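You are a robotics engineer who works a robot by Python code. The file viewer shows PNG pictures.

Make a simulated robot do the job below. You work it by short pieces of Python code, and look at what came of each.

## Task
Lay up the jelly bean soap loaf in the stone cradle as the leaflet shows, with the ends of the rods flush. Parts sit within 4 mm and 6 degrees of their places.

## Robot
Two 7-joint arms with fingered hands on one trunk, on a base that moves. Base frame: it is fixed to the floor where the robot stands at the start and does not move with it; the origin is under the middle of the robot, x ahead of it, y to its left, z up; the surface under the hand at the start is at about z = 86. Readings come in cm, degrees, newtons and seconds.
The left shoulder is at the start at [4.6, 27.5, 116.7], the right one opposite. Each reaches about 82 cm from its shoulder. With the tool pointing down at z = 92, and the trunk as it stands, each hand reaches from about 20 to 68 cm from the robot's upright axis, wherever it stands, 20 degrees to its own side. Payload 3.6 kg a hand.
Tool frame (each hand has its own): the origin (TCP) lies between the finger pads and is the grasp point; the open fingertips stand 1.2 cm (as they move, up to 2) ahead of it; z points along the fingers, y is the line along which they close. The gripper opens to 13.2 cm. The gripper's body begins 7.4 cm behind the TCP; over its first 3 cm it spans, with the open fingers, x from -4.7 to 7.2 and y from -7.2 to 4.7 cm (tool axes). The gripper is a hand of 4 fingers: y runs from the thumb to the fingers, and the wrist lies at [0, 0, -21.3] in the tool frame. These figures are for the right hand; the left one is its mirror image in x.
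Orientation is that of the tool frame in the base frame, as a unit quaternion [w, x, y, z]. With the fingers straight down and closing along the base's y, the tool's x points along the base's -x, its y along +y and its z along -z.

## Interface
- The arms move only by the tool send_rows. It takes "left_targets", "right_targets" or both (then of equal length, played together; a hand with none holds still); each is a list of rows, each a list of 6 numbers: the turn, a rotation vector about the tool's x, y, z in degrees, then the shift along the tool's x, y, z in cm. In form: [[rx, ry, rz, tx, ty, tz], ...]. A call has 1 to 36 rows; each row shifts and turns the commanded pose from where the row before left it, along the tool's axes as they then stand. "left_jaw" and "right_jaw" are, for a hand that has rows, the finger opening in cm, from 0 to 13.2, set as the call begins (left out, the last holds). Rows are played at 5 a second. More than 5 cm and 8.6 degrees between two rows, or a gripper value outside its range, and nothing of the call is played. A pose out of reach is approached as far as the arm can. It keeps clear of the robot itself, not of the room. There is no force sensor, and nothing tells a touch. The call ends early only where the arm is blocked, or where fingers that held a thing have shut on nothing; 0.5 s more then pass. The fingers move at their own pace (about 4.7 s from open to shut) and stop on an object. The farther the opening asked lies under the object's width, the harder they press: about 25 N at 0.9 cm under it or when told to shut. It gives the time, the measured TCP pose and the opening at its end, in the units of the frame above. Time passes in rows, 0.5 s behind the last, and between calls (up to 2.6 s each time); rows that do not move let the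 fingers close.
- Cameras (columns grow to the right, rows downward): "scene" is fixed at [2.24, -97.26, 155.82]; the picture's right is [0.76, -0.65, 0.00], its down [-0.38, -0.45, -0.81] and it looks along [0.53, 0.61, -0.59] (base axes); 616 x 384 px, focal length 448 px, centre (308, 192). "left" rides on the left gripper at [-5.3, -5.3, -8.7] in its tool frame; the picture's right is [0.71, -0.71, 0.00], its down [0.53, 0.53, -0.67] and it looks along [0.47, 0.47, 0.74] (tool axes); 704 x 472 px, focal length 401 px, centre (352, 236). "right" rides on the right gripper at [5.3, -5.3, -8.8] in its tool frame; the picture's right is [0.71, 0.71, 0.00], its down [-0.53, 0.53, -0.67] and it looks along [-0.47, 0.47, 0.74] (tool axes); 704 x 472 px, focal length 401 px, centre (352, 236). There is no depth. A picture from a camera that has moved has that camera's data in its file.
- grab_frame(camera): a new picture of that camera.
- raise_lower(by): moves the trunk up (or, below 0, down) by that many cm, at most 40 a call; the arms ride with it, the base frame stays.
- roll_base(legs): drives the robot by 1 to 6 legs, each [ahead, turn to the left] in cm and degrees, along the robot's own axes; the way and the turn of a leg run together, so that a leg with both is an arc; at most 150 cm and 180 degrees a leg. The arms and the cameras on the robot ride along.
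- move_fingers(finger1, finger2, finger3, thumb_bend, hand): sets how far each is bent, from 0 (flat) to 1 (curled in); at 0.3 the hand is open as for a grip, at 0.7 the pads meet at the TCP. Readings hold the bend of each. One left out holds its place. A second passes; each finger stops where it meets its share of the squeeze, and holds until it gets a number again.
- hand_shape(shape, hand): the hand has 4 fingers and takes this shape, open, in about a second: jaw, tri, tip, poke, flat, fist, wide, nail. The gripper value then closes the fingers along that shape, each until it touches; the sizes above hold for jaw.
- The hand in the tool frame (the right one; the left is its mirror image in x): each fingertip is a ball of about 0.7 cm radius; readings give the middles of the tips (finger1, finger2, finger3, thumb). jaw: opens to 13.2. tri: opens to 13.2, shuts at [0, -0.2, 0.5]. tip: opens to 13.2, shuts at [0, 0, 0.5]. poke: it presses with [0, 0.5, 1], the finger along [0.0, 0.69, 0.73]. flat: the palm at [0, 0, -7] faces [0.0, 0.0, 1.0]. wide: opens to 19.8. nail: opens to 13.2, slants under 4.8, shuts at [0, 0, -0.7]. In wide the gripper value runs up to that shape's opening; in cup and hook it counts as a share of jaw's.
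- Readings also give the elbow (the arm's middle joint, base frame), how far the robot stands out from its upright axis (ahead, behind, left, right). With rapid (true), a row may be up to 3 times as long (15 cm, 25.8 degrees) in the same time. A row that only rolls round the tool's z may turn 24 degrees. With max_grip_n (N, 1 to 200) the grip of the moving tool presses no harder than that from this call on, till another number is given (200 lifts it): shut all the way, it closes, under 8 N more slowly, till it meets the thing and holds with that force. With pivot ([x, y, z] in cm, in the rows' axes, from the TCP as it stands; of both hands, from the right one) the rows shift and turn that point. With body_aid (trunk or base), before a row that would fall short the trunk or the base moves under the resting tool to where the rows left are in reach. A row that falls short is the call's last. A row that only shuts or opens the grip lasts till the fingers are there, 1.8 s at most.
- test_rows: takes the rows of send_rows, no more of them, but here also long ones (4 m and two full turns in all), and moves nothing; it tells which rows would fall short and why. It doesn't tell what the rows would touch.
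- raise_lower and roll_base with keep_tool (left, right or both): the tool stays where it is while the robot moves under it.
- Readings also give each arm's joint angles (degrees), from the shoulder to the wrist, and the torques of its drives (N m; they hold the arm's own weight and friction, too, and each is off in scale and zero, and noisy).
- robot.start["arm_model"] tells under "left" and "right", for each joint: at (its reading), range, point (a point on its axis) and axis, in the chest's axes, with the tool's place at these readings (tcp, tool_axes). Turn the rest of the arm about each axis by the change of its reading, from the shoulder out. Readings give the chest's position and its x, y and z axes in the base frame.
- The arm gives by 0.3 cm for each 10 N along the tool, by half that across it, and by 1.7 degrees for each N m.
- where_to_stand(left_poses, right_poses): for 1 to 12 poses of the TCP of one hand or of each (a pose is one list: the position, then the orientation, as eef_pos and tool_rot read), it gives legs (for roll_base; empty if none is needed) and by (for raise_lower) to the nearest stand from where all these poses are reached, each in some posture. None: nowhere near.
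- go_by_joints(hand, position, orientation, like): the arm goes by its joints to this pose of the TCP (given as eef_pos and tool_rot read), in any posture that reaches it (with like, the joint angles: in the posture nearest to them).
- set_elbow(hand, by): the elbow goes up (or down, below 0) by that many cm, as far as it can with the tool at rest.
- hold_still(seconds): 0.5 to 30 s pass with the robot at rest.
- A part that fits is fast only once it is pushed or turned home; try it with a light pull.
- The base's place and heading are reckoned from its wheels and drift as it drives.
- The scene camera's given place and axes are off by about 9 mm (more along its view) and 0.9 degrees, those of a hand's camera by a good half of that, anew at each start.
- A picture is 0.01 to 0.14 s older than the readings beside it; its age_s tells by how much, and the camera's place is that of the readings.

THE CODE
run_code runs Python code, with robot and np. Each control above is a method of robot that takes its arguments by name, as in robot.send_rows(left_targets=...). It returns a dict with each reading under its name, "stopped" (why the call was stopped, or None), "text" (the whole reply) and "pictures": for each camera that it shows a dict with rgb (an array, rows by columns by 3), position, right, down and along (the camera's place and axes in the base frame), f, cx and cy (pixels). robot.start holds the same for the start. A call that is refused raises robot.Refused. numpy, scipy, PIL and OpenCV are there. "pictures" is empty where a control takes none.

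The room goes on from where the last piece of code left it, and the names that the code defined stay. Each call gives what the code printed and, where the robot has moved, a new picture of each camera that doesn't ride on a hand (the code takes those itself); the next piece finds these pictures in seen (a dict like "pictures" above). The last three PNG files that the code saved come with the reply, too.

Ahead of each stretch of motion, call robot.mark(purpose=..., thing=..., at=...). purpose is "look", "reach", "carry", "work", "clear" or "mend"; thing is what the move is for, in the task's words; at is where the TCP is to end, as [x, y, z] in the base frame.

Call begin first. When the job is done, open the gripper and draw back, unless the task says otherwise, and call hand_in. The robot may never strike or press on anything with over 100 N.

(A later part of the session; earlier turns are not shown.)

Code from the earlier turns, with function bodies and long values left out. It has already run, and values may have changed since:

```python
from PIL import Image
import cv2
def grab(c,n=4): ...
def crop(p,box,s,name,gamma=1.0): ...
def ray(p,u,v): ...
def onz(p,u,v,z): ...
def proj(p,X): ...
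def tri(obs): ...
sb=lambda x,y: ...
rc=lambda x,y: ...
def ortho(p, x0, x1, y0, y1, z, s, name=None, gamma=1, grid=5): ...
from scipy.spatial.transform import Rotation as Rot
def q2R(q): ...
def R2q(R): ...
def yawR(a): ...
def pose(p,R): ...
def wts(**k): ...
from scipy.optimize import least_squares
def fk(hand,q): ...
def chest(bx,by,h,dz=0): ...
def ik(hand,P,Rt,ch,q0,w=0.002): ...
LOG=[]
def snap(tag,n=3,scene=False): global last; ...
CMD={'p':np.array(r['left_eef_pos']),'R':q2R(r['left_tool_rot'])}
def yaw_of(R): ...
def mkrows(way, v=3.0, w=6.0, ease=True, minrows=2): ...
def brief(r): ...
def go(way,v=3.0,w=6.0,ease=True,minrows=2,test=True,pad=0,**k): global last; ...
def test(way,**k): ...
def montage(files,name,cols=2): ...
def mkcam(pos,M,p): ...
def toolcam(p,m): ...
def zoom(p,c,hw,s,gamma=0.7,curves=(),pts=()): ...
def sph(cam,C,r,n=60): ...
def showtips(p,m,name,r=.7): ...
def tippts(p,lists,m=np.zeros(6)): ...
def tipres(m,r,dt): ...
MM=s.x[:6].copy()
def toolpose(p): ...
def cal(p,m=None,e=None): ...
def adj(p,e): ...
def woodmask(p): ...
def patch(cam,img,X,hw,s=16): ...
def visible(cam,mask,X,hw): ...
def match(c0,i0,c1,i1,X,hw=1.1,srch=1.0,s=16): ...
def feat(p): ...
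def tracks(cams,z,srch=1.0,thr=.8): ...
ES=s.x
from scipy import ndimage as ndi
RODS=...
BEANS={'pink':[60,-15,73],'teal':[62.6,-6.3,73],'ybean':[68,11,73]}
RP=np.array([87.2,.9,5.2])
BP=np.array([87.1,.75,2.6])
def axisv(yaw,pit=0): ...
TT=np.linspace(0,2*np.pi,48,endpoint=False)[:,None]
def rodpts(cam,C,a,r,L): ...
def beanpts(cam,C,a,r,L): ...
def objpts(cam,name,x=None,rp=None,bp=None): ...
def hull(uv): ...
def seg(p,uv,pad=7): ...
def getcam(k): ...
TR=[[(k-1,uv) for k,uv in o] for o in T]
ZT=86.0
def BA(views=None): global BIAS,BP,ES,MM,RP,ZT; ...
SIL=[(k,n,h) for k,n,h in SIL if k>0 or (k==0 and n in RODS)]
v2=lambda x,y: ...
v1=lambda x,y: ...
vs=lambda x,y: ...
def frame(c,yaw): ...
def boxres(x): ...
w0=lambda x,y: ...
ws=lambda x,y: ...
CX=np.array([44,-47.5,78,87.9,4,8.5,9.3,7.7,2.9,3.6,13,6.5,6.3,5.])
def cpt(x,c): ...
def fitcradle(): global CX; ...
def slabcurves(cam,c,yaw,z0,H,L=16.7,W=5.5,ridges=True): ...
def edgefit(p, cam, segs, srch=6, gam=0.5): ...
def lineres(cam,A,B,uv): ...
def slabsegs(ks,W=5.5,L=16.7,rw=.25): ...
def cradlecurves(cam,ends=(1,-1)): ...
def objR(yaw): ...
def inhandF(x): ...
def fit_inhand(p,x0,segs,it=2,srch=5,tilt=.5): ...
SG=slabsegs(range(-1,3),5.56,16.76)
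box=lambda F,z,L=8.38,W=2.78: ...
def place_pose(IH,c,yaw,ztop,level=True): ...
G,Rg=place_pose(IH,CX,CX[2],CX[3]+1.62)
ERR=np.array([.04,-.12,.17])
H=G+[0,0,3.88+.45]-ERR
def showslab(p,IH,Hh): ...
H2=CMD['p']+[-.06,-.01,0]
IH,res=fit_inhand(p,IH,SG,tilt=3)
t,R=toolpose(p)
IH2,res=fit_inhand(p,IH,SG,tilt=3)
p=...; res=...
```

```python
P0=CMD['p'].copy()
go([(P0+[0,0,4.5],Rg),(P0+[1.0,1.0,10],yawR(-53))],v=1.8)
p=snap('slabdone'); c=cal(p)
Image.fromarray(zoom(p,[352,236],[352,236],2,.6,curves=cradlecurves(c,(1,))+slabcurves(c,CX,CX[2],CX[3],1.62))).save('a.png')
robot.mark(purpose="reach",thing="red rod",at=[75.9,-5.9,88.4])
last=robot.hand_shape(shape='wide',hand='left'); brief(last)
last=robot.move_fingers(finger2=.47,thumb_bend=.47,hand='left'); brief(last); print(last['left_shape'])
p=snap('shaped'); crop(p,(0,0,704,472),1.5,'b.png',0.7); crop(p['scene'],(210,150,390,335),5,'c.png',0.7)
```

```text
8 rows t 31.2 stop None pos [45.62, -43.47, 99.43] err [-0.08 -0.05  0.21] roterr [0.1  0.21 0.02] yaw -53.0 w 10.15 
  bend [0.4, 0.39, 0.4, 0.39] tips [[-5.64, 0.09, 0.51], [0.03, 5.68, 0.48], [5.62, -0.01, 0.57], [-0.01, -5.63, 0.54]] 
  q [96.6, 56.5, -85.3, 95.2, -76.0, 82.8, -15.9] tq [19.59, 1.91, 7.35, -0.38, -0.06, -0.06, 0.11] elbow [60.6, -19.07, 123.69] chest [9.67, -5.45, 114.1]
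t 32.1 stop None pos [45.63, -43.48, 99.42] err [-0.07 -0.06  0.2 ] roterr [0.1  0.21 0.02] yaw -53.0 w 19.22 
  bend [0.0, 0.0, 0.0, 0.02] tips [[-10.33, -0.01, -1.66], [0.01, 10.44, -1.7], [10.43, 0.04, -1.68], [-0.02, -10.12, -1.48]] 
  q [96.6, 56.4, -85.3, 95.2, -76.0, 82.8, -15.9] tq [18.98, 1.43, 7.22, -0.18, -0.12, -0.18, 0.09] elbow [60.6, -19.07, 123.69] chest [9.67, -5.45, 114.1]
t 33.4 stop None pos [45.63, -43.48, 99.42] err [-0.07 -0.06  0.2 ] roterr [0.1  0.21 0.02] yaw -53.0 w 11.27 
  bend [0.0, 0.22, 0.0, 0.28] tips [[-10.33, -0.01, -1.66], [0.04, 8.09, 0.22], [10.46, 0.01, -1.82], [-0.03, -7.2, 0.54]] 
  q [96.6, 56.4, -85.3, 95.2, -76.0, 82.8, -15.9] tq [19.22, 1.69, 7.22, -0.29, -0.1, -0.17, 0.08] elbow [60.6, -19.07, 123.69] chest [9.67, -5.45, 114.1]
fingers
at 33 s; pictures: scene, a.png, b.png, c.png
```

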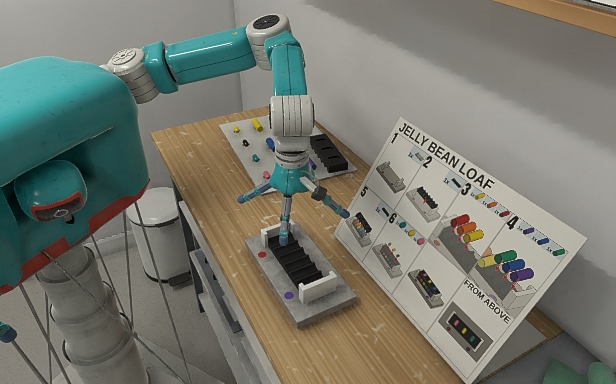

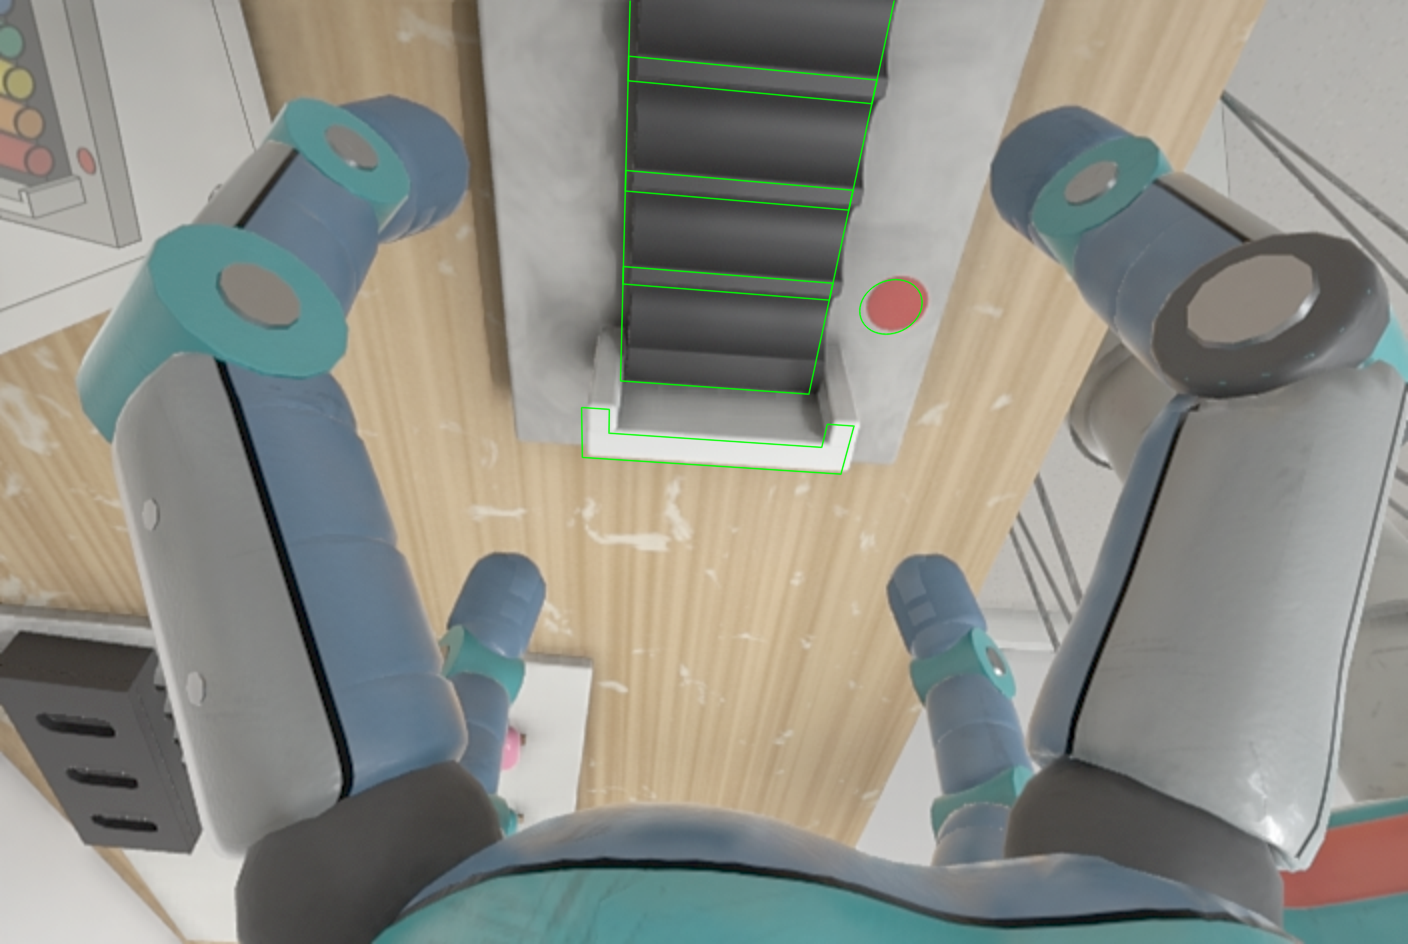

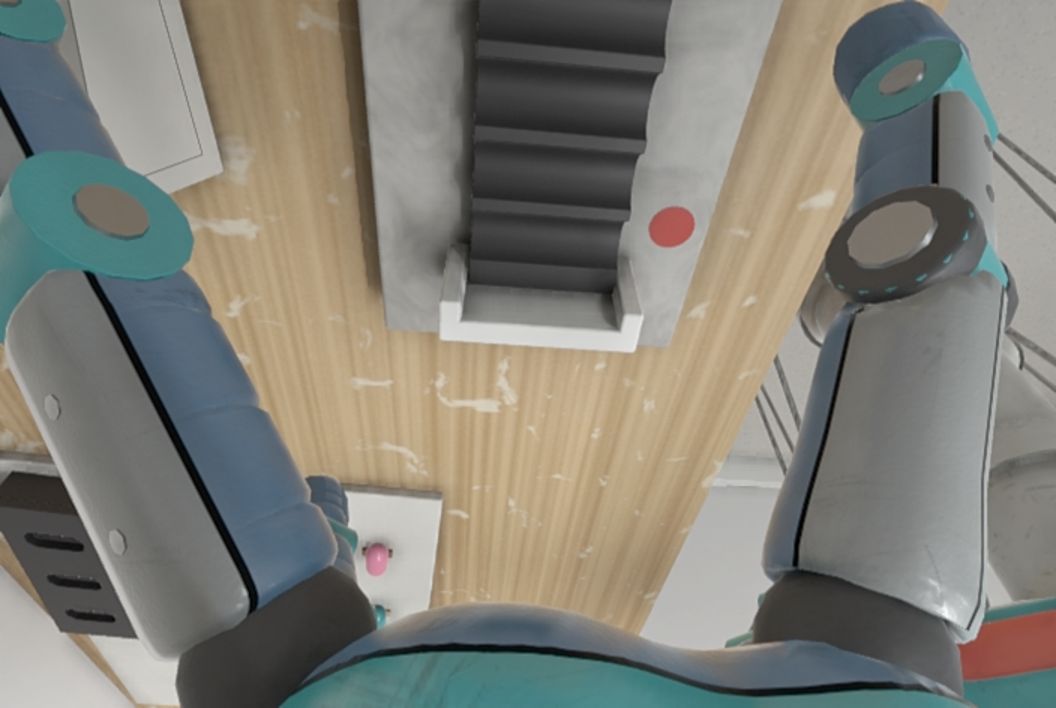

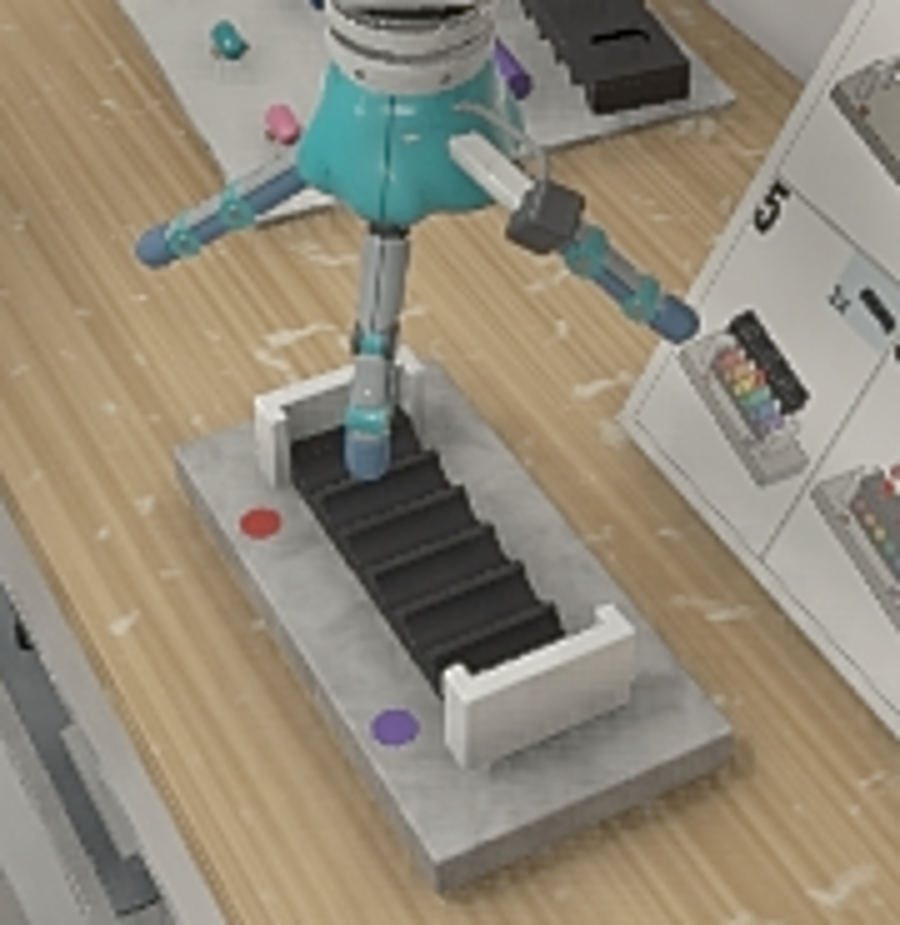

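```python
sc=getcam(-1); BL=onz(sc,334,234.4,86.1); BR=onz(sc,469,387,86.1); e=(BR-BL)/np.linalg.norm(BR-BL)
o,d=ray(sc,401,116.6); TL=o+d*((BL-o)@e)/(d@e); print(BL,BR,TL)
def leafclear(way,v=3.2):
    rows=mkrows(way,v); p,R=CMD['p'].copy(),CMD['R']; u=TL-BL; Lu=np.linalg.norm(u); u/=Lu; m=99
    K=np.array([[-10.5,0,-1.7],[10.5,0,-1.7],[0,7,-2],[0,-7,-2],[-6,-6,-9],[0,5,.5],[0,-5,.5]])
    for r_ in rows:
        p=p+R.apply(r_[3:]); R=R*Rot.from_rotvec(r_[:3],degrees=True); X=p+R.apply(K)-BL
        m=min(m,np.linalg.norm(X-np.outer((X@e).clip(0,45),e)-np.outer((X@u).clip(0,Lu),u),axis=1).min())
    return m
x=RODS['red']; Rr=yawR(x[2]-90)
way=[([55,-27,99.5],yawR(-40)),([x[0]-2,x[1]-2,96],Rr),([x[0],x[1],92.0],Rr)]
print(leafclear(way))
if leafclear(way)>3:
    go(way,v=3.2)
    p=snap('overred'); c=cal(p); print(toolpose(p)[0])
    Image.fromarray(zoom(p,[352,236],[352,236],2,.7,curves=[hull(objpts(c,n)) for n in ['red','blue','yellow','green','ybean']])).save('a.png')
```

```text
[ 58.24 -42.66  86.1 ] [ 49.28 -83.6   86.1 ] [ 72.79 -45.84 112.32]
8.084775600218782
18 rows t 37.4 stop None pos [76.01, -5.96, 92.2] err [ 0.07 -0.05  0.2 ] roterr [-0.19  0.26 -0.19] yaw -16.8 w 9.82 
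  bend [0.0, 0.47, 0.0, 0.47] tips [[-10.18, -0.01, -1.46], [-0.03, 4.56, 0.54], [10.46, 0.01, -1.82], [-0.06, -4.5, 0.5]] 
  q [78.0, 125.2, -103.5, 109.7, -75.7, 64.1, -42.5] tq [2.24, 1.76, 6.23, -0.24, -0.17, -0.24, 0.09] elbow [61.75, 16.38, 125.66] chest [9.65, -5.41, 114.14]
[75.95 -5.96 92.26]
at 37 s; pictures: scene, a.png
```

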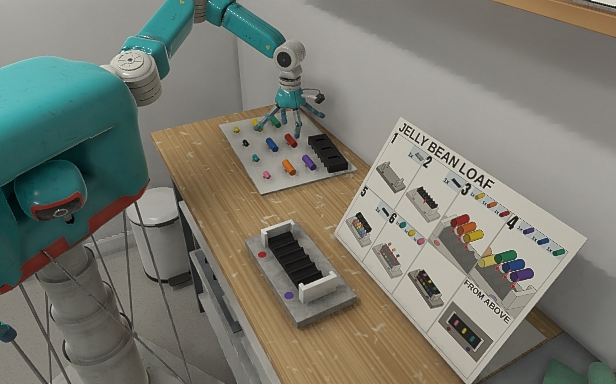

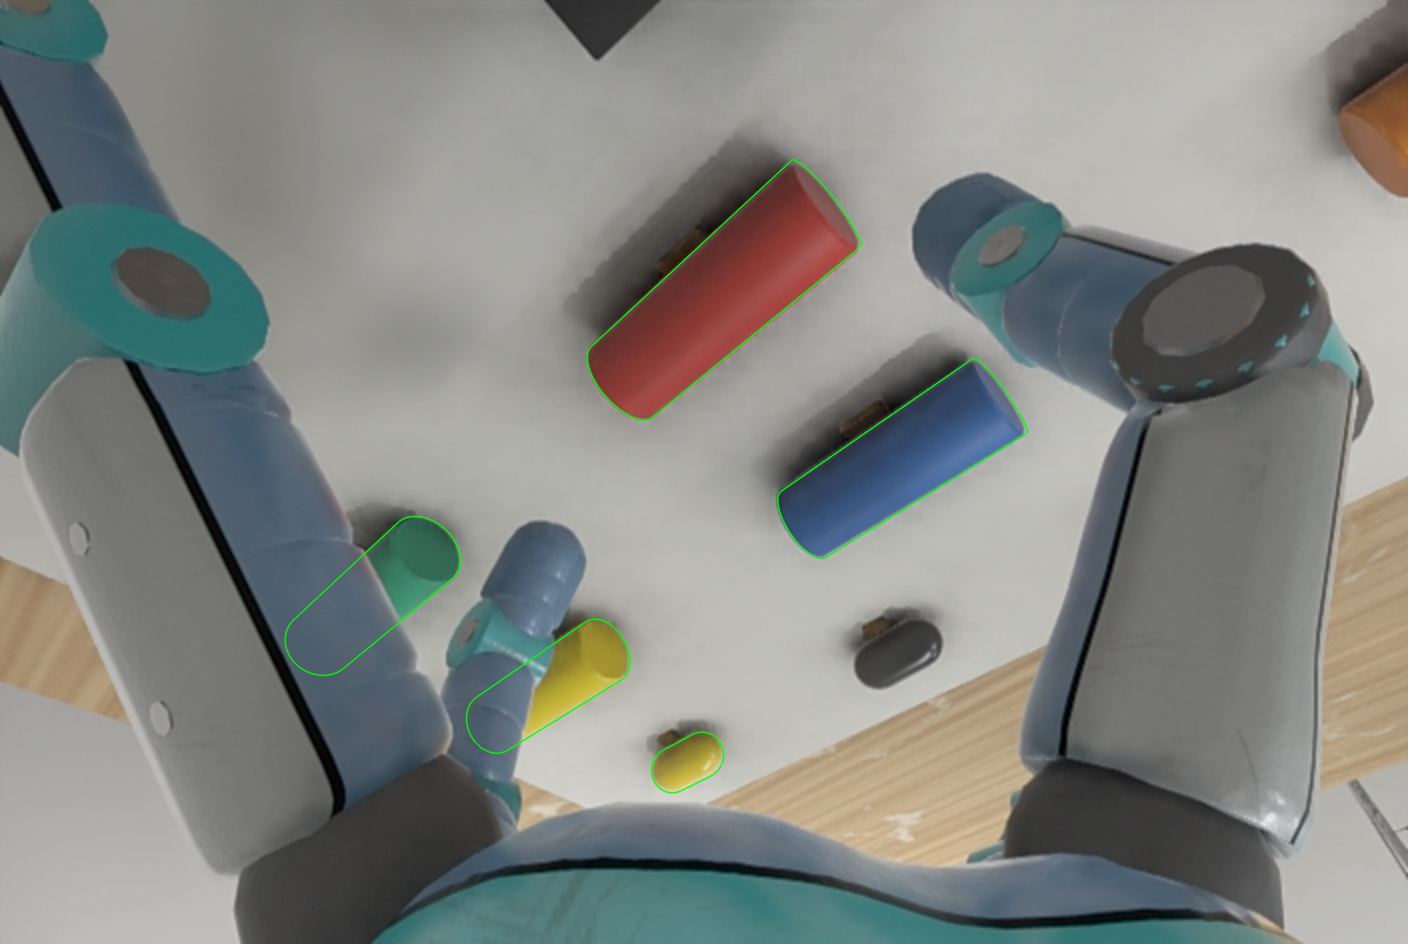

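```python
def idx(tag): return [i for i,q in enumerate(LOG) if q['tag']==tag][-1]
def retrack(ks):
    global TR
    ks=[-1]+ks; T=tracks([getcam(k) for k in ks],ZT,srch=.6,thr=.85); TR=[[(ks[k],uv) for k,uv in o] for o in T]
    print({k:sum(kk==k for o in TR for kk,_ in o) for k in ks})
def addsil(k,ns):
    for n in ns: c=getcam(k); SIL.append((k,n,seg(c,objpts(c,n),6)))
k=idx('overred'); addsil(k,['red','blue','ybean']); addsil(3,['green'])
TV=[0,1,2,3,7,8,idx('slabdone'),idx('shaped'),k]; retrack(TV); rr=BA()
x=RODS['red']; ERR=np.array([.03,-.08,.2]); Gp=np.array([x[0],x[1],RP[0]+.6])
go([(Gp-ERR,Rr)],v=1.2,max_grip_n=8)
last=robot.move_fingers(finger2=.6,thumb_bend=.6,hand='left'); brief(last)
p=snap('gripred'); c=cal(p); print(toolpose(p)[0])
Image.fromarray(zoom(p,[352,236],[352,236],2,.7,curves=[hull(objpts(c,n)) for n in ['red','blue']])).save('a.png')
```

```text
{-1: 61, 0: 67, 1: 39, 2: 5, 3: 3, 7: 8, 8: 13, 12: 28, 13: 36, 14: 5}
0 [-0.04 -0.1  -0.01 -0.01  0.05 -0.01]; 1 [ 0.    0.08 -0.02  0.    0.04  0.1 ]; 2 [-0.   -0.01  0.   -0.03 -0.02 -0.08]; 3 [-0.01  0.02 -0.   -0.    0.02  0.01]; 7 [-0.08  0.01 -0.02 -0.01  0.06  0.05]; 8 [-0.04 -0.01 -0.05 -0.06  0.05  0.02]; 12 [ 0.12  0.    0.03  0.04 -0.06 -0.22]; 13 [ 0.07  0.03  0.08  0.06 -0.07 -0.01]; 14 [ 0.02 -0.03  0.01  0.04  0.02  0.02]; 
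MM [-0.49  0.03 -0.67  0.26 -0.13 -0.48] [0.03 0.02 0.04 0.06 0.07 0.06] tipr 0.7612920299915362 
ES [ 0.74  1.57 -0.73 -0.85  0.14 -0.62] ZT 85.83851017050402 0.0557766186521645 RP [87.68  0.97  5.52] BP [87.34  0.75  2.97] [-0.68 -0.  ] 
 {'red': array([75.95, -5.89, 73.  ]), 'orange': array([ 66.39, -16.6 ,  73.46]), 'yellow': array([74.  ,  8.27, 73.49]), 'green': array([79.73,  6.52, 73.46]), 'blue': array([70.22, -4.15, 73.66]), 'purple': array([ 72.14, -18.36,  73.68])} {'pink': array([ 59.93, -15.14,  74.58]), 'teal': array([62.56, -6.51, 74.13]), 'ybean': array([67.8 , 10.73, 73.82])} 
rms [0.076, 0.296, 0.044, 0.0]
6 rows t 39.2 stop None pos [75.88, -5.95, 88.32] err [-0.04 -0.14  0.24] roterr [-0.08  0.24 -0.19] yaw -16.8 w 9.82 
  bend [0.0, 0.47, 0.0, 0.47] tips [[-10.18, -0.01, -1.46], [-0.03, 4.56, 0.54], [10.46, 0.01, -1.82], [-0.06, -4.5, 0.5]] 
  q [74.7, 121.5, -107.8, 108.8, -76.8, 56.0, -41.8] tq [3.26, 2.01, 5.85, -0.27, -0.02, -0.16, 0.11] elbow [62.87, 14.99, 125.41] chest [9.66, -5.41, 114.14]
t 40.5 stop None pos [75.87, -5.96, 88.33] err [-0.05 -0.15  0.25] roterr [-0.08  0.24 -0.19] yaw -16.8 w 9.28 
  bend [0.0, 0.51, 0.0, 0.58] tips [[-10.18, -0.01, -1.46], [-0.05, 3.87, 0.65], [10.46, 0.01, -1.82], [0.07, -2.8, 0.53]] 
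  q [74.7, 121.5, -107.8, 108.8, -76.8, 56.0, -41.8] tq [3.76, 2.36, 5.64, -0.43, -0.12, -0.02, 0.1] elbow [62.87, 14.99, 125.41] chest [9.65, -5.41, 114.14]
[75.67 -6.   88.33]
at 40 s; pictures: scene, a.png
```

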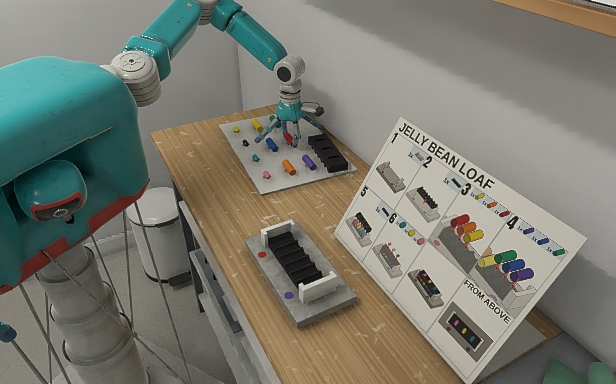

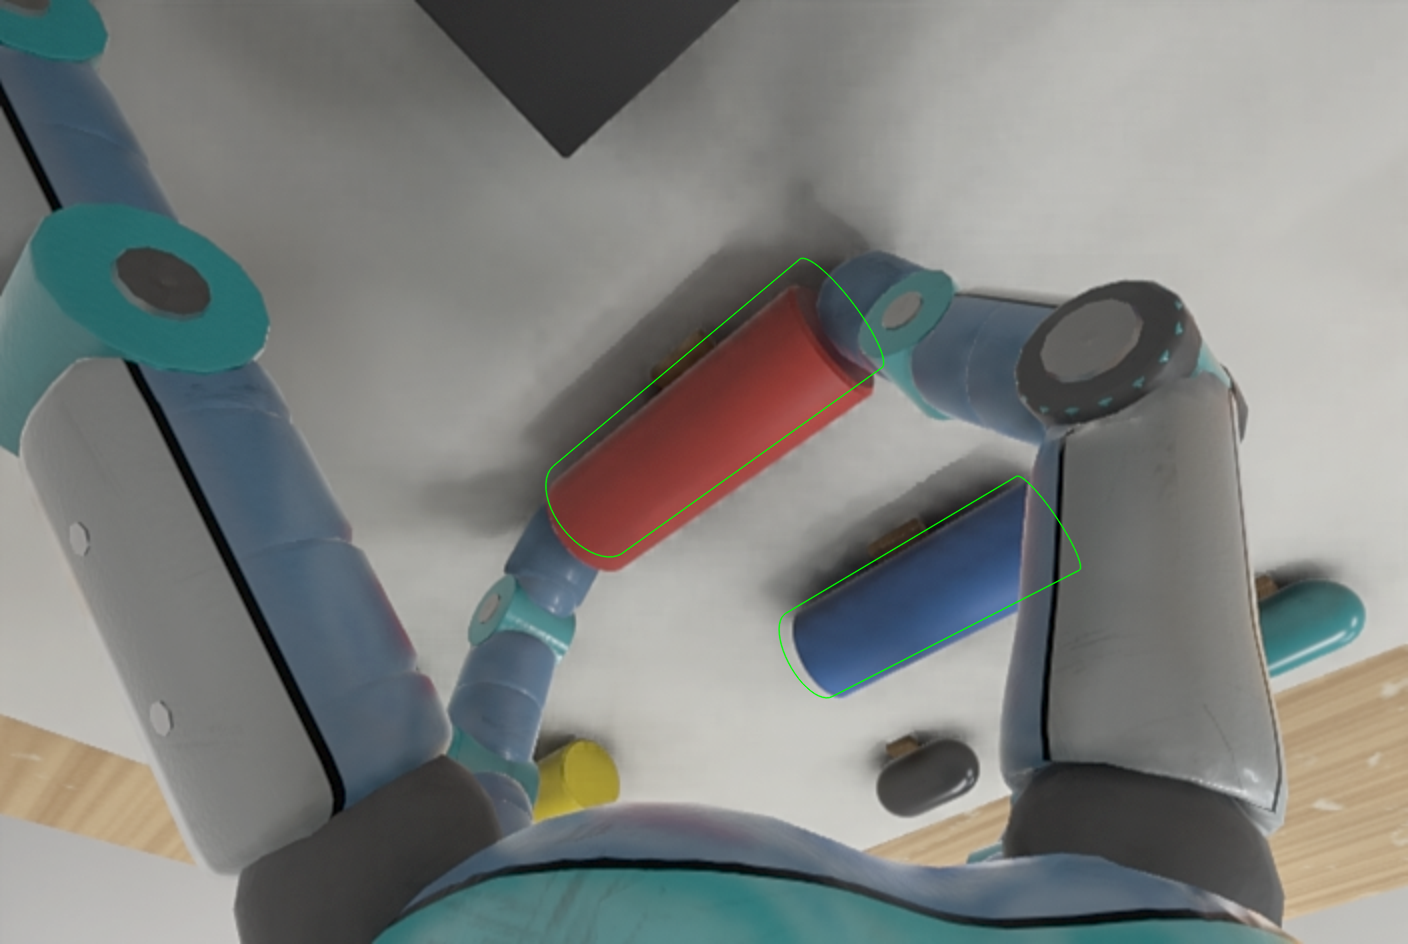

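```python
def profile_edges(p,uv,nr,srch,gam=.6,half=2):
    g=(255*(p['rgb'].astype(np.float32)/255)**gam).astype(np.float32); o=np.arange(-srch,srch+.01,.25); tg=np.c_[-nr[:,1],nr[:,0]]; pr=0
    for h in range(-half,half+1):
        U=(uv[:,None]+h*tg[:,None]+o[None,:,None]*nr[:,None]-.5).astype(np.float32); pr=pr+cv2.remap(g,U[...,0],U[...,1],cv2.INTER_CUBIC)/(2*half+1)
    d=ndi.gaussian_filter1d(pr,3,axis=1,order=1,mode='nearest'); ch=d-d.mean(2,keepdims=True); sc_=np.sqrt((ch**2).sum(2)*4+.6*d.mean(2)**2)
    i=sc_.argmax(1); return uv+o[i][:,None]*nr,sc_.max(1)*4
def samplehull(uv,n=70):
    h=hull(uv).astype(float); h=np.r_[h,h[:1]]; s=np.r_[0,np.cumsum(np.linalg.norm(np.diff(h,axis=0),axis=1))]; t=np.linspace(0,s[-1],n,endpoint=False)
    f=lambda t:np.c_[np.interp(t%s[-1],s,h[:,0]),np.interp(t%s[-1],s,h[:,1])]; P=f(t); tg=f(t+1.5)-f(t-1.5); nr=np.c_[tg[:,1],-tg[:,0]]; nr/=np.linalg.norm(nr,axis=1,keepdims=True)
    nr*=np.sign(((P-P.mean(0))*nr).sum(1))[:,None]; return P,nr
def hulldist(uv,Q):
    from scipy.spatial import ConvexHull
    eq=ConvexHull(uv).equations; return (Q@eq[:,:2].T+eq[:,2]).max(1)
def fit_sil(p,model,x0,sig,srchs=(9,4,2.5),excl=None):
    x0=np.array(x0,float); x=x0.copy()
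    for sr in srchs:
        P,nr=samplehull(model(x)); Q,st=profile_edges(p,P,nr,sr); ok=(st>6)&(P[:,0]>3)&(P[:,1]>3)&(P[:,0]<p['rgb'].shape[1]-3)&(P[:,1]<p['rgb'].shape[0]-3)
        if excl is not None:
            for E in excl: ok&=hulldist(E,P)>2
        Q=Q[ok]; s=least_squares(lambda y:np.r_[hulldist(model(y),Q)/.7,(y-x0)/sig],x,loss='cauchy',f_scale=max(1,sr/3)); x=s.x
    return x,float(np.mean(np.abs(s.fun[:len(Q)])<1.5)*len(Q)/len(P)),Q
RR,RL=.95,5.5
def rodaxis(x): a=np.array([np.tan(np.radians(x[3])),1,np.tan(np.radians(x[4]))]); return a/np.linalg.norm(a)
def rod_inhand(p,x0=None):
    tc=toolcam(p,MM); tp=p['tips']
    if x0 is None: x0=[0,(tp[1,1]+tp[3,1])/2,.62,0,0]
    model=lambda x:rodpts(tc,x[:3],rodaxis(x),RR,RL)
    x,q,Q=fit_sil(p,model,x0,np.array([.15,.1,.12,2,2]),excl=[sph(tc,tp[3],.85)]); print('rod in hand',x,'quality %.2f'%q,'tip gap %.2f mid %.2f'%(tp[1,1]-tp[3,1],(tp[1,1]+tp[3,1])/2))
    return x,q,hull(model(x))
def fit_slab(p,ks,x0):
    c=cal(p); x=np.array(x0,float); segs=slabsegs(ks,5.56,16.76)[:-4]
    for sr in (6,2.5):
        F=frame(x,x[2]); ed=edgefit(p,c,[(F(*a,x[3]),F(*b,x[3]),0) for a,b in segs],sr)
        def f(y):
            F=frame(y,y[2]); return np.r_[[lineres(c,F(*a,y[3]),F(*b,y[3]),uv)/.4 for (a,b),(uv,_) in zip(segs,ed)],(y[3]-x0[3])/.05]
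        s=least_squares(f,x,loss='cauchy',f_scale=1.5); x=s.x
    return x,np.median(np.abs(s.fun))
fitcradle()
fs=[fit_slab(LOG[k],range(0,3),np.r_[CX[0]-.1,CX[1]-.05,CX[2],CX[3]+1.62]) for k in (12,13)]; print(fs); SB=np.mean([f[0] for f in fs],0)
SF=frame(SB,SB[2]); SEAT={'red':6.25,'orange':3.75,'yellow':1.25,'green':-1.25,'blue':-3.75,'purple':-6.25}
robot.mark(purpose="carry",thing="red rod",at=SF(6.25,0,90.4).tolist())
xi,q,h=rod_inhand(LOG[-1])
go([(CMD['p']+[0,0,4],Rr)],v=1.3)
p=snap('liftred'); xi,q,h=rod_inhand(p)
Image.fromarray(zoom(p,[352,236],[200,160],3,.7,curves=[h])).save('a.png')
```

```text
{'x': 44.32, 'y': -46.02, 'yaw': 77.54, 'z0': 87.98, 'H': 3.89, 'Li': 8.5, 'Lo': 9.42, 'Lt': 7.7, 'Wi': 2.9, 'Wo': 3.62, 'Ls': 12.4, 'Ws': 6.42, 'ds': 6.23, 'dt': 4.97} [ 0.11 -0.33  0.15  0.19 -0.22  0.09 -0.21  0.08 -0.1  -0.27  0.14  0.33
 -0.32  0.41 -0.12  0.11  0.46 -0.81  0.11  0.01 -0.04  0.16 -0.04  0.04
 -0.01  0.3   0.03  0.14 -0.03  0.35 -0.08  0.06 -0.36  0.24  0.09 -0.44
 -0.24 -0.47  0.04  0.19 -0.02  0.1   0.03 -0.03  0.38  0.1   0.08 -0.26
 -0.17 -0.12 -0.24  0.12  0.17 -0.01  0.02  0.05  0.25  0.6  -0.21 -0.32
  0.01 -0.41]
[(array([ 44.22, -45.99,  77.49,  89.67]), np.float64(0.9231440743952537)), (array([ 44.2 , -45.98,  77.29,  89.65]), np.float64(0.7727756887105903))]
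rod in hand [-0.21  0.17  0.27  0.53  1.17] quality 0.80 tip gap 6.67 mid 0.54
6 rows t 42.2 stop None pos [75.92, -5.9, 92.17] err [ 0.   -0.09  0.09] roterr [-0.21  0.15 -0.19] yaw -16.8 w 9.12 
  bend [0.0, 0.48, 0.0, 0.6] tips [[-10.18, -0.01, -1.46], [-0.01, 4.31, 0.73], [10.46, 0.01, -1.82], [0.04, -2.23, 0.48]] 
  q [79.1, 125.5, -104.3, 109.7, -76.0, 64.4, -42.6] tq [2.99, 1.67, 6.71, -0.25, -0.08, -0.05, 0.03] elbow [61.82, 16.48, 125.57] chest [9.66, -5.41, 114.1]
rod in hand [-0.12  0.94  0.4   1.89  6.19] quality 0.87 tip gap 6.54 mid 1.04
at 42 s; pictures: scene, a.png
```

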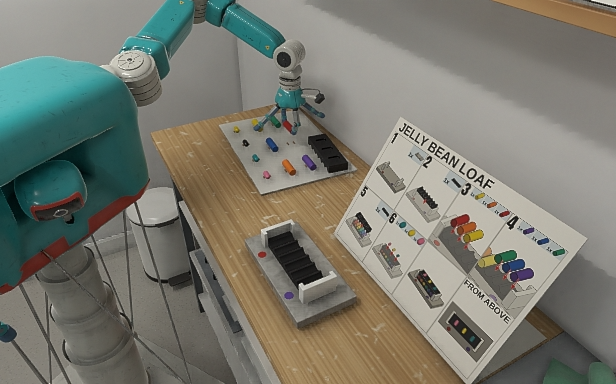

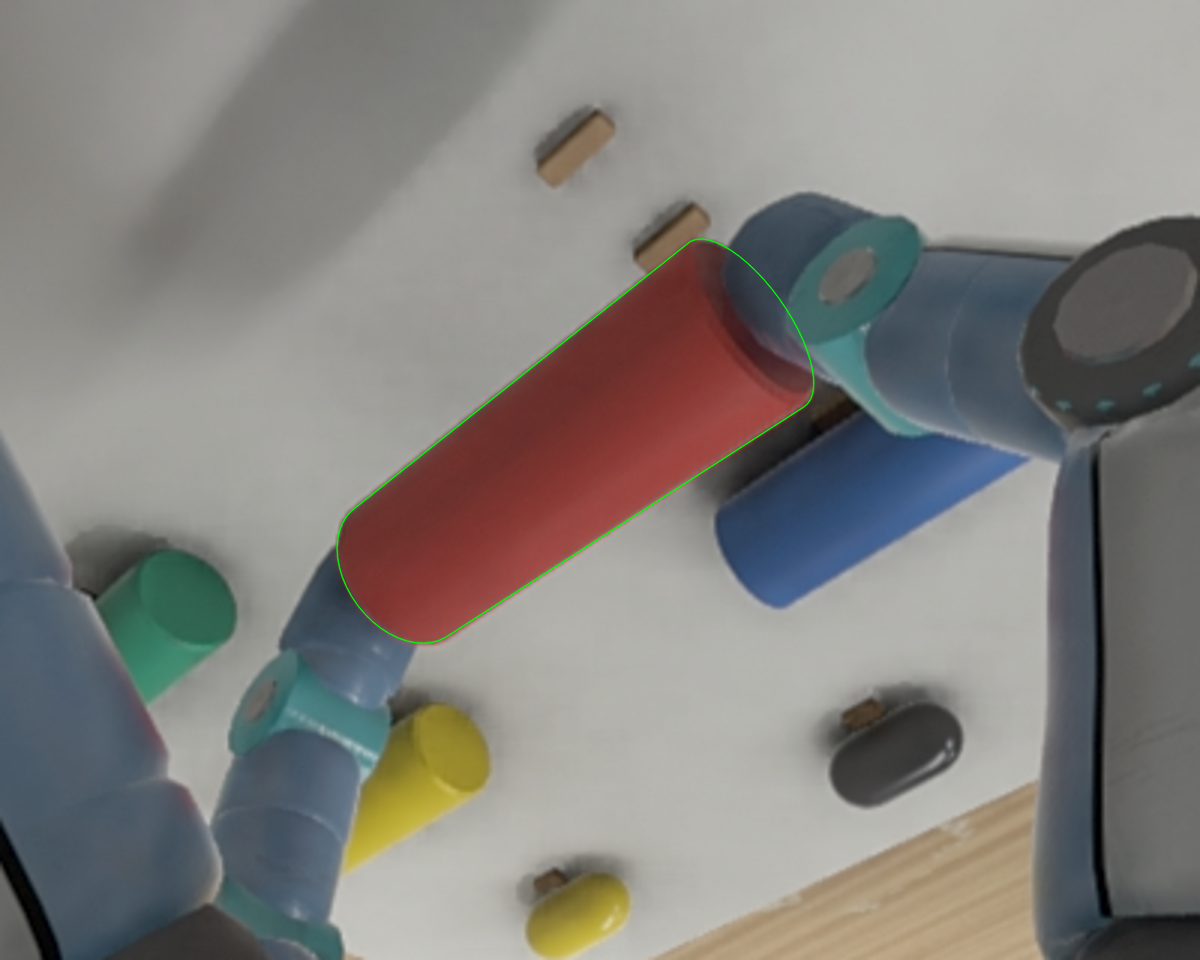

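```python
c=cal(LOG[3]); F=frame([84.12,3.0],70.5); nrm=axisv(70.5-90); out=[]
for u,v in [(955,150),(952,100),(957,50),(967,5),(932,218),(913,260),(904,310),(901,350),(903,385),(880,438),(866,470),(860,520),(860,560)]:
    o,d=ray(c,200+u/3.3,v/3.3); X=o+d*((F(0,-2.78,0)-o)@nrm)/(d@nrm); out.append([((X-F(0,0,0))@axisv(70.5))%2.5-1.25,X[2]-88.44])
print(np.array(out).T)
ZS=SB[3]+.08
def rodtarget(name,xi,dz=0,tilt=0,ds=0,dt=0):
    Rn=Rot.from_rotvec(axisv(SB[2]-90)*tilt,degrees=True)*yawR(SB[2]-180)   # tilt>0 lifts the red-side finger
    a=rodaxis(xi); v=np.cross(a,[0,1,0]); Rt=Rn*Rot.from_rotvec(v/max(np.linalg.norm(v),1e-9)*np.arcsin(np.linalg.norm(v)))
    return SF(SEAT[name]+ds,dt,ZS+dz)-Rt.apply(xi[:3]),Rt
G,Rg=rodtarget('red',xi*[1,1,1,.7,.7],3.0); print(G,Rg.apply([0,0,1]))
way=[([68,-13,97.5],yawR(-35)),([52,-32,98.5],yawR(-90)),(G+[.5,.5,1.8]-ERR,Rg),(G-ERR,Rg)]
print(leafclear(way))
if leafclear(way)>3:
    go(way,v=3.2,w=7)
    p=snap('hoverred'); xi,q,h=rod_inhand(p,xi); c=cal(p); t,R=toolpose(p); print(t)
    Image.fromarray(zoom(p,[352,236],[352,236],2,.6,curves=[h]+slabcurves(c,SB,SB[2],SB[3],0)+cradlecurves(c,(1,)))).save('a.png')
    sc=adj(p['scene'],ES); Image.fromarray(zoom(p['scene'],[290,245],[55,55],9,.6,curves=[hull(rodpts(sc,t+R@xi[:3],R@rodaxis(xi),RR,RL))])).save('b.png')
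```

```text
[[ 0.92  0.56  0.14 -0.26 -0.82 -0.25  0.29  0.68  0.94 -0.69 -0.11  0.5
   0.87]
 [-0.14 -0.59 -0.77 -0.76 -0.4  -0.74 -0.67 -0.47 -0.12 -0.53 -0.81 -0.62
  -0.27]]
[ 44.67 -39.53  93.06] [ 0.07 -0.02 -1.  ]
9.340416353013593
18 rows t 46.0 stop None pos [44.65, -39.66, 93.06] err [ 0.01 -0.21  0.2 ] roterr [-0.16  0.11  0.03] yaw -103.9 w 9.18 
  bend [0.0, 0.48, 0.0, 0.6] tips [[-10.29, -0.06, -1.52], [-0.01, 4.31, 0.73], [10.46, 0.01, -1.82], [0.04, -2.23, 0.48]] 
  q [92.1, 57.8, -89.2, 108.6, -86.7, 77.2, -55.2] tq [17.79, 1.41, 7.2, 0.37, -0.18, -0.21, 0.17] elbow [61.78, -18.15, 121.65] chest [9.67, -5.46, 114.1]
rod in hand [-0.22  0.86  0.24  3.25  7.9 ] quality 0.86 tip gap 6.54 mid 1.04
[ 44.68 -39.66  93.  ]
at 46 s; pictures: scene, a.png, b.png
```

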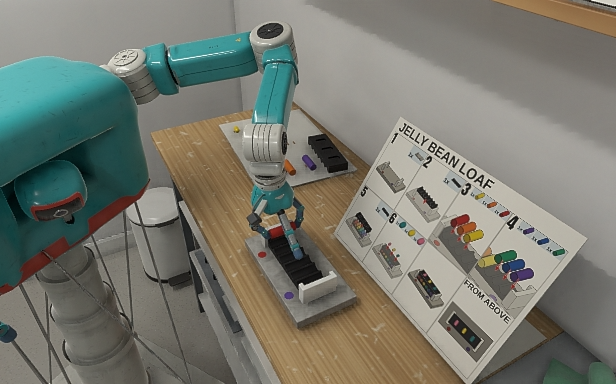

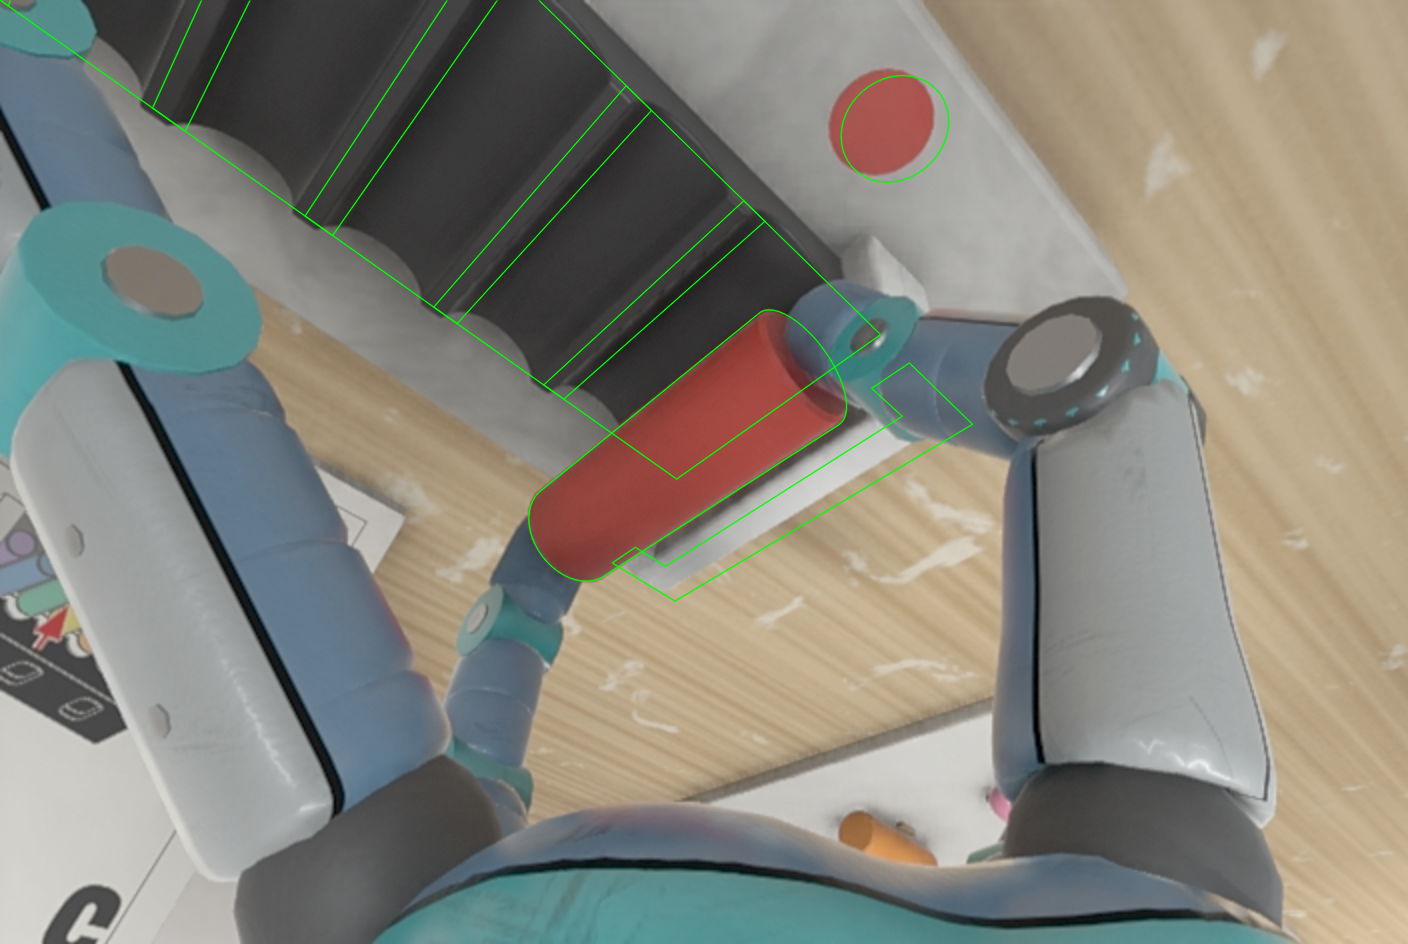

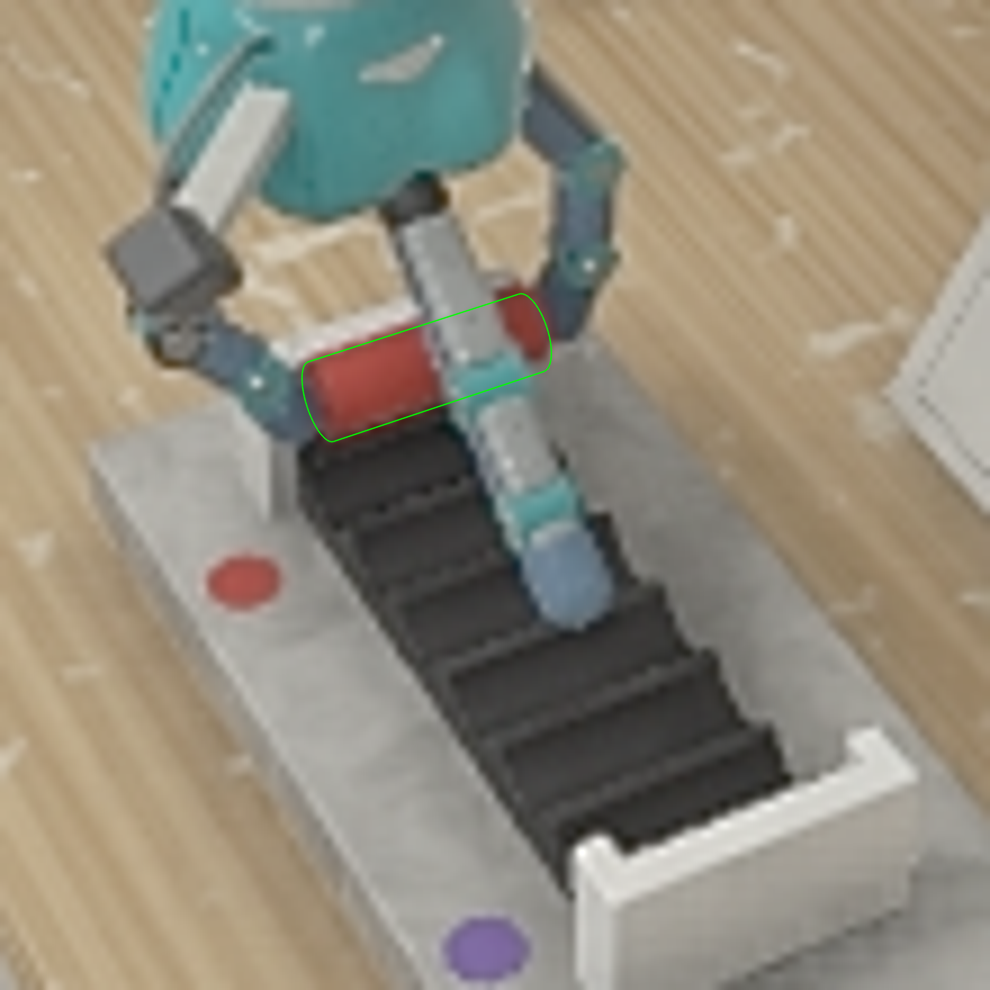

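```python
ZS=SB[3]+.17
REF=[13,12,0,1,2,3,14]; _C={}
def refdata(k):
    if k not in _C: c=getcam(k); _C[k]=(woodmask(c),feat(c))
    return _C[k]
def woodobs(p,srch=.6):
    c=cal(p); m=woodmask(c); i=feat(c); out=[]
    g=cv2.goodFeaturesToTrack(cv2.GaussianBlur(i,(0,0),1.5),50,0.03,14,mask=cv2.erode(m,np.ones((15,15))),blockSize=9) if m.sum()>300 else None
    for u,v in (g[:,0] if g is not None else []):
        X=onz(c,u+.5,v+.5,ZT)
        if not visible(c,m,X,.9) or patch(c,i,X,.9).std()<2: continue
        for k in sorted(REF,key=lambda k:np.linalg.norm(X-LOG[k]['position']))+[-1]:
            ck=getcam(k); mk,ik_=refdata(k)
            if visible(ck,mk,X,.9):
                uv,s=match(c,i,ck,ik_,X,hw=.9,srch=srch)
                if s>.85: out.append((onz(ck,*uv,ZT),np.array([u+.5,v+.5]))); break
    return out
def dotobs(p):
    c=cal(p); out=[]
    for e in (1,-1):
        X=cpt(CX,('ds',e,'dt',-1,0))
        if (X-c['position'])@c['along']<3: continue
        uv=proj(c,X)
        if not(10<uv[0]<694 and 10<uv[1]<400): continue
        col=p['rgb'][int(uv[1]),int(uv[0])].astype(float)
        if not(col[0]>1.7*col[1] if e==1 else (col[2]>1.3*col[1] and col[0]>1.1*col[1])): continue
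        x,q,Q=fit_sil(p,lambda x:proj(c,X+[x[0],x[1],0]+.9*np.c_[np.cos(TT),np.sin(TT),0*TT]),[0,0],np.array([.3,.3]))
        if q>.55: out.append((X,proj(c,X+[x[0],x[1],0])))
    return out
def slabedges():
    S=[]
    for k in range(-2,3):
        S+=[((k*2.5-.2,2.78,0),(k*2.5+.2,2.78,0))]
        for t0,t1 in [(-2.4,-.9),(-.75,.75),(.9,2.4)]: S+=[((k*2.5+s*.25,t0,0),(k*2.5+s*.25,t1,0)) for s in (-1,1)]
    for s in np.arange(-7,7,2): S+=[((s,-2.78,-1.64),(s+1.5,-2.78,-1.64))]
    return [(SF(a[0],a[1],SB[3]+a[2]),SF(b[0],b[1],SB[3]+b[2]),0) for a,b in S]
def inview(c,X,m=6):
    if (X-c['position'])@c['along']<3: return False
    u,v=proj(c,X); return m<u<704-m and m<v<400
def localize(p,edges=(),sils=()):
    obs=woodobs(p); nw=len(obs); obs+=dotobs(p)*3; ed=[]; SI=[]
    for n in sils:
        c=cal(p); x0=np.array({**RODS,**BEANS}[n]); C=np.r_[x0[:2],87.6]
        if not inview(c,C,20): continue
        x,q,Q=fit_sil(p,lambda x:objpts(c,n,np.r_[x,x0[2]],[RP[0],RR,RL],[BP[0],.72,2.92]),x0[:2],np.array([.3,.3]))
        if q>.6: obs+=[(C,proj(c,np.r_[x,87.6]))]*2; SI.append(n)
    def f(e):
        c=cal(p,e=e); return np.r_[np.concatenate([proj(c,X)-uv for X,uv in obs]+[[]])/.6,[lineres(c,A,B,uv)/.7 for A,B,uv in ed],e[:3]/.12,e[3:]/.15]
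    s=least_squares(f,p.get('e',np.zeros(6)),loss='soft_l1'); p['e']=s.x
    if len(edges):
        c=cal(p); E=[g for g in edges if inview(c,g[0]) and inview(c,g[1])]
        ed=[(A,B,uv) for (A,B,_),(uv,st) in zip(E,edgefit(p,c,E,3.5)) if st>1]
        s=least_squares(f,s.x,loss='cauchy',f_scale=1.5); p['e']=s.x
    print('loc e',p['e'],'wood',nw,'other',len(obs)-nw,SI,'edges',len(ed),'medres %.2f'%np.median(np.abs(s.fun[:-6])) if len(s.fun)>6 else '')
    t,R=toolpose(p); return t+s.x[:3],Rot.from_rotvec(s.x[3:],degrees=True).as_matrix()@R
def inslab(X): d=X-SF(0,0,ZS); return np.array([d@axisv(SB[2]),d@axisv(SB[2]-90),d[2]])
def rodstate(t,R,xi,name):
    a=R@rodaxis(xi); st=inslab(t+R@xi[:3])-[SEAT[name],0,0]; print(name,'off seat (along, across, up)',st,'yaw %.1f pitch %.1f'%(np.degrees(np.arctan2(a[1],a[0]))-(SB[2]-90),np.degrees(np.arcsin(a[2])))); return st
def showrod(p,t,R,xi,h):
    c=cal(p); Image.fromarray(zoom(p,[352,200],[300,200],2,.6,curves=[h]+[proj(c,np.array(g[:2])) for g in slabedges() if inview(c,g[0])])).save('a.png')
    sc=adj(p['scene'],ES); Image.fromarray(zoom(p['scene'],[295,260],[50,50],8,.6,curves=[hull(rodpts(sc,t+R@xi[:3],R@rodaxis(xi),RR,RL))])).save('b.png')
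p=LOG[-1]; t,R=localize(p); t,R=localize(p,slabedges()); print(t,t-CMD['p'])
for rr_ in (.9,.95,1.0):
    RR=rr_; xi,q,h=rod_inhand(p,np.array([-.05,1.0,.5,1.5,5])); rodstate(t,R,xi,'red')
RR=.95; xi,q,h=rod_inhand(p,np.array([-.05,1.0,.5,1.5,5])); showrod(p,t,R,xi,h)
# rod size from the close view on the tray
for k,n in [(14,'red'),(14,'blue'),(3,'green'),(2,'red'),(2,'blue')]:
    c=getcam(k); x,q,Q=fit_sil(LOG[k],lambda x:objpts(c,n,x[:3],[RP[0],x[3],x[4]]),np.r_[RODS[n],.95,5.5],np.array([.3,.3,3,.2,.3]),srchs=(4,2.5)); print(n,x,q)
```

```text
loc e [-0.11  0.18  0.25  0.08 -0.03 -0.  ] wood 27 other 3 [] edges 0 medres 0.11
loc e [-0.11  0.19  0.18  0.26 -0.1  -0.04] wood 29 other 3 [] edges 23 medres 0.34
[ 44.57 -39.48  93.18] [-0.07 -0.02  0.32]
rod in hand [-0.54  0.29 -0.32  2.38  6.42] quality 0.79 tip gap 6.54 mid 1.04
red off seat (along, across, up) [-0.37 -0.82  3.7 ] yaw 1.1 pitch -2.0
rod in hand [-0.22  0.85  0.24  3.24  7.87] quality 0.86 tip gap 6.54 mid 1.04
red off seat (along, across, up) [-0.06 -0.21  3.18] yaw 1.9 pitch -3.4
rod in hand [0.   1.06 0.62 1.55 5.1 ] quality 0.87 tip gap 6.54 mid 1.04
red off seat (along, across, up) [0.16 0.03 2.81] yaw 0.2 pitch -0.7
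rod in hand [-0.22  0.85  0.24  3.24  7.87] quality 0.86 tip gap 6.54 mid 1.04
red [75.96 -5.93 73.08  0.99  5.47] 0.9428571428571428
blue [70.26 -4.19 73.12  0.99  5.47] 0.9428571428571428
green [79.77  6.48 73.11  0.99  5.4 ] 0.9571428571428572
red [75.95 -5.91 73.11  0.96  5.46] 0.8714285714285714
blue [70.25 -4.18 73.19  0.99  5.43] 0.9571428571428572
at 46 s; pictures: a.png, b.png
```

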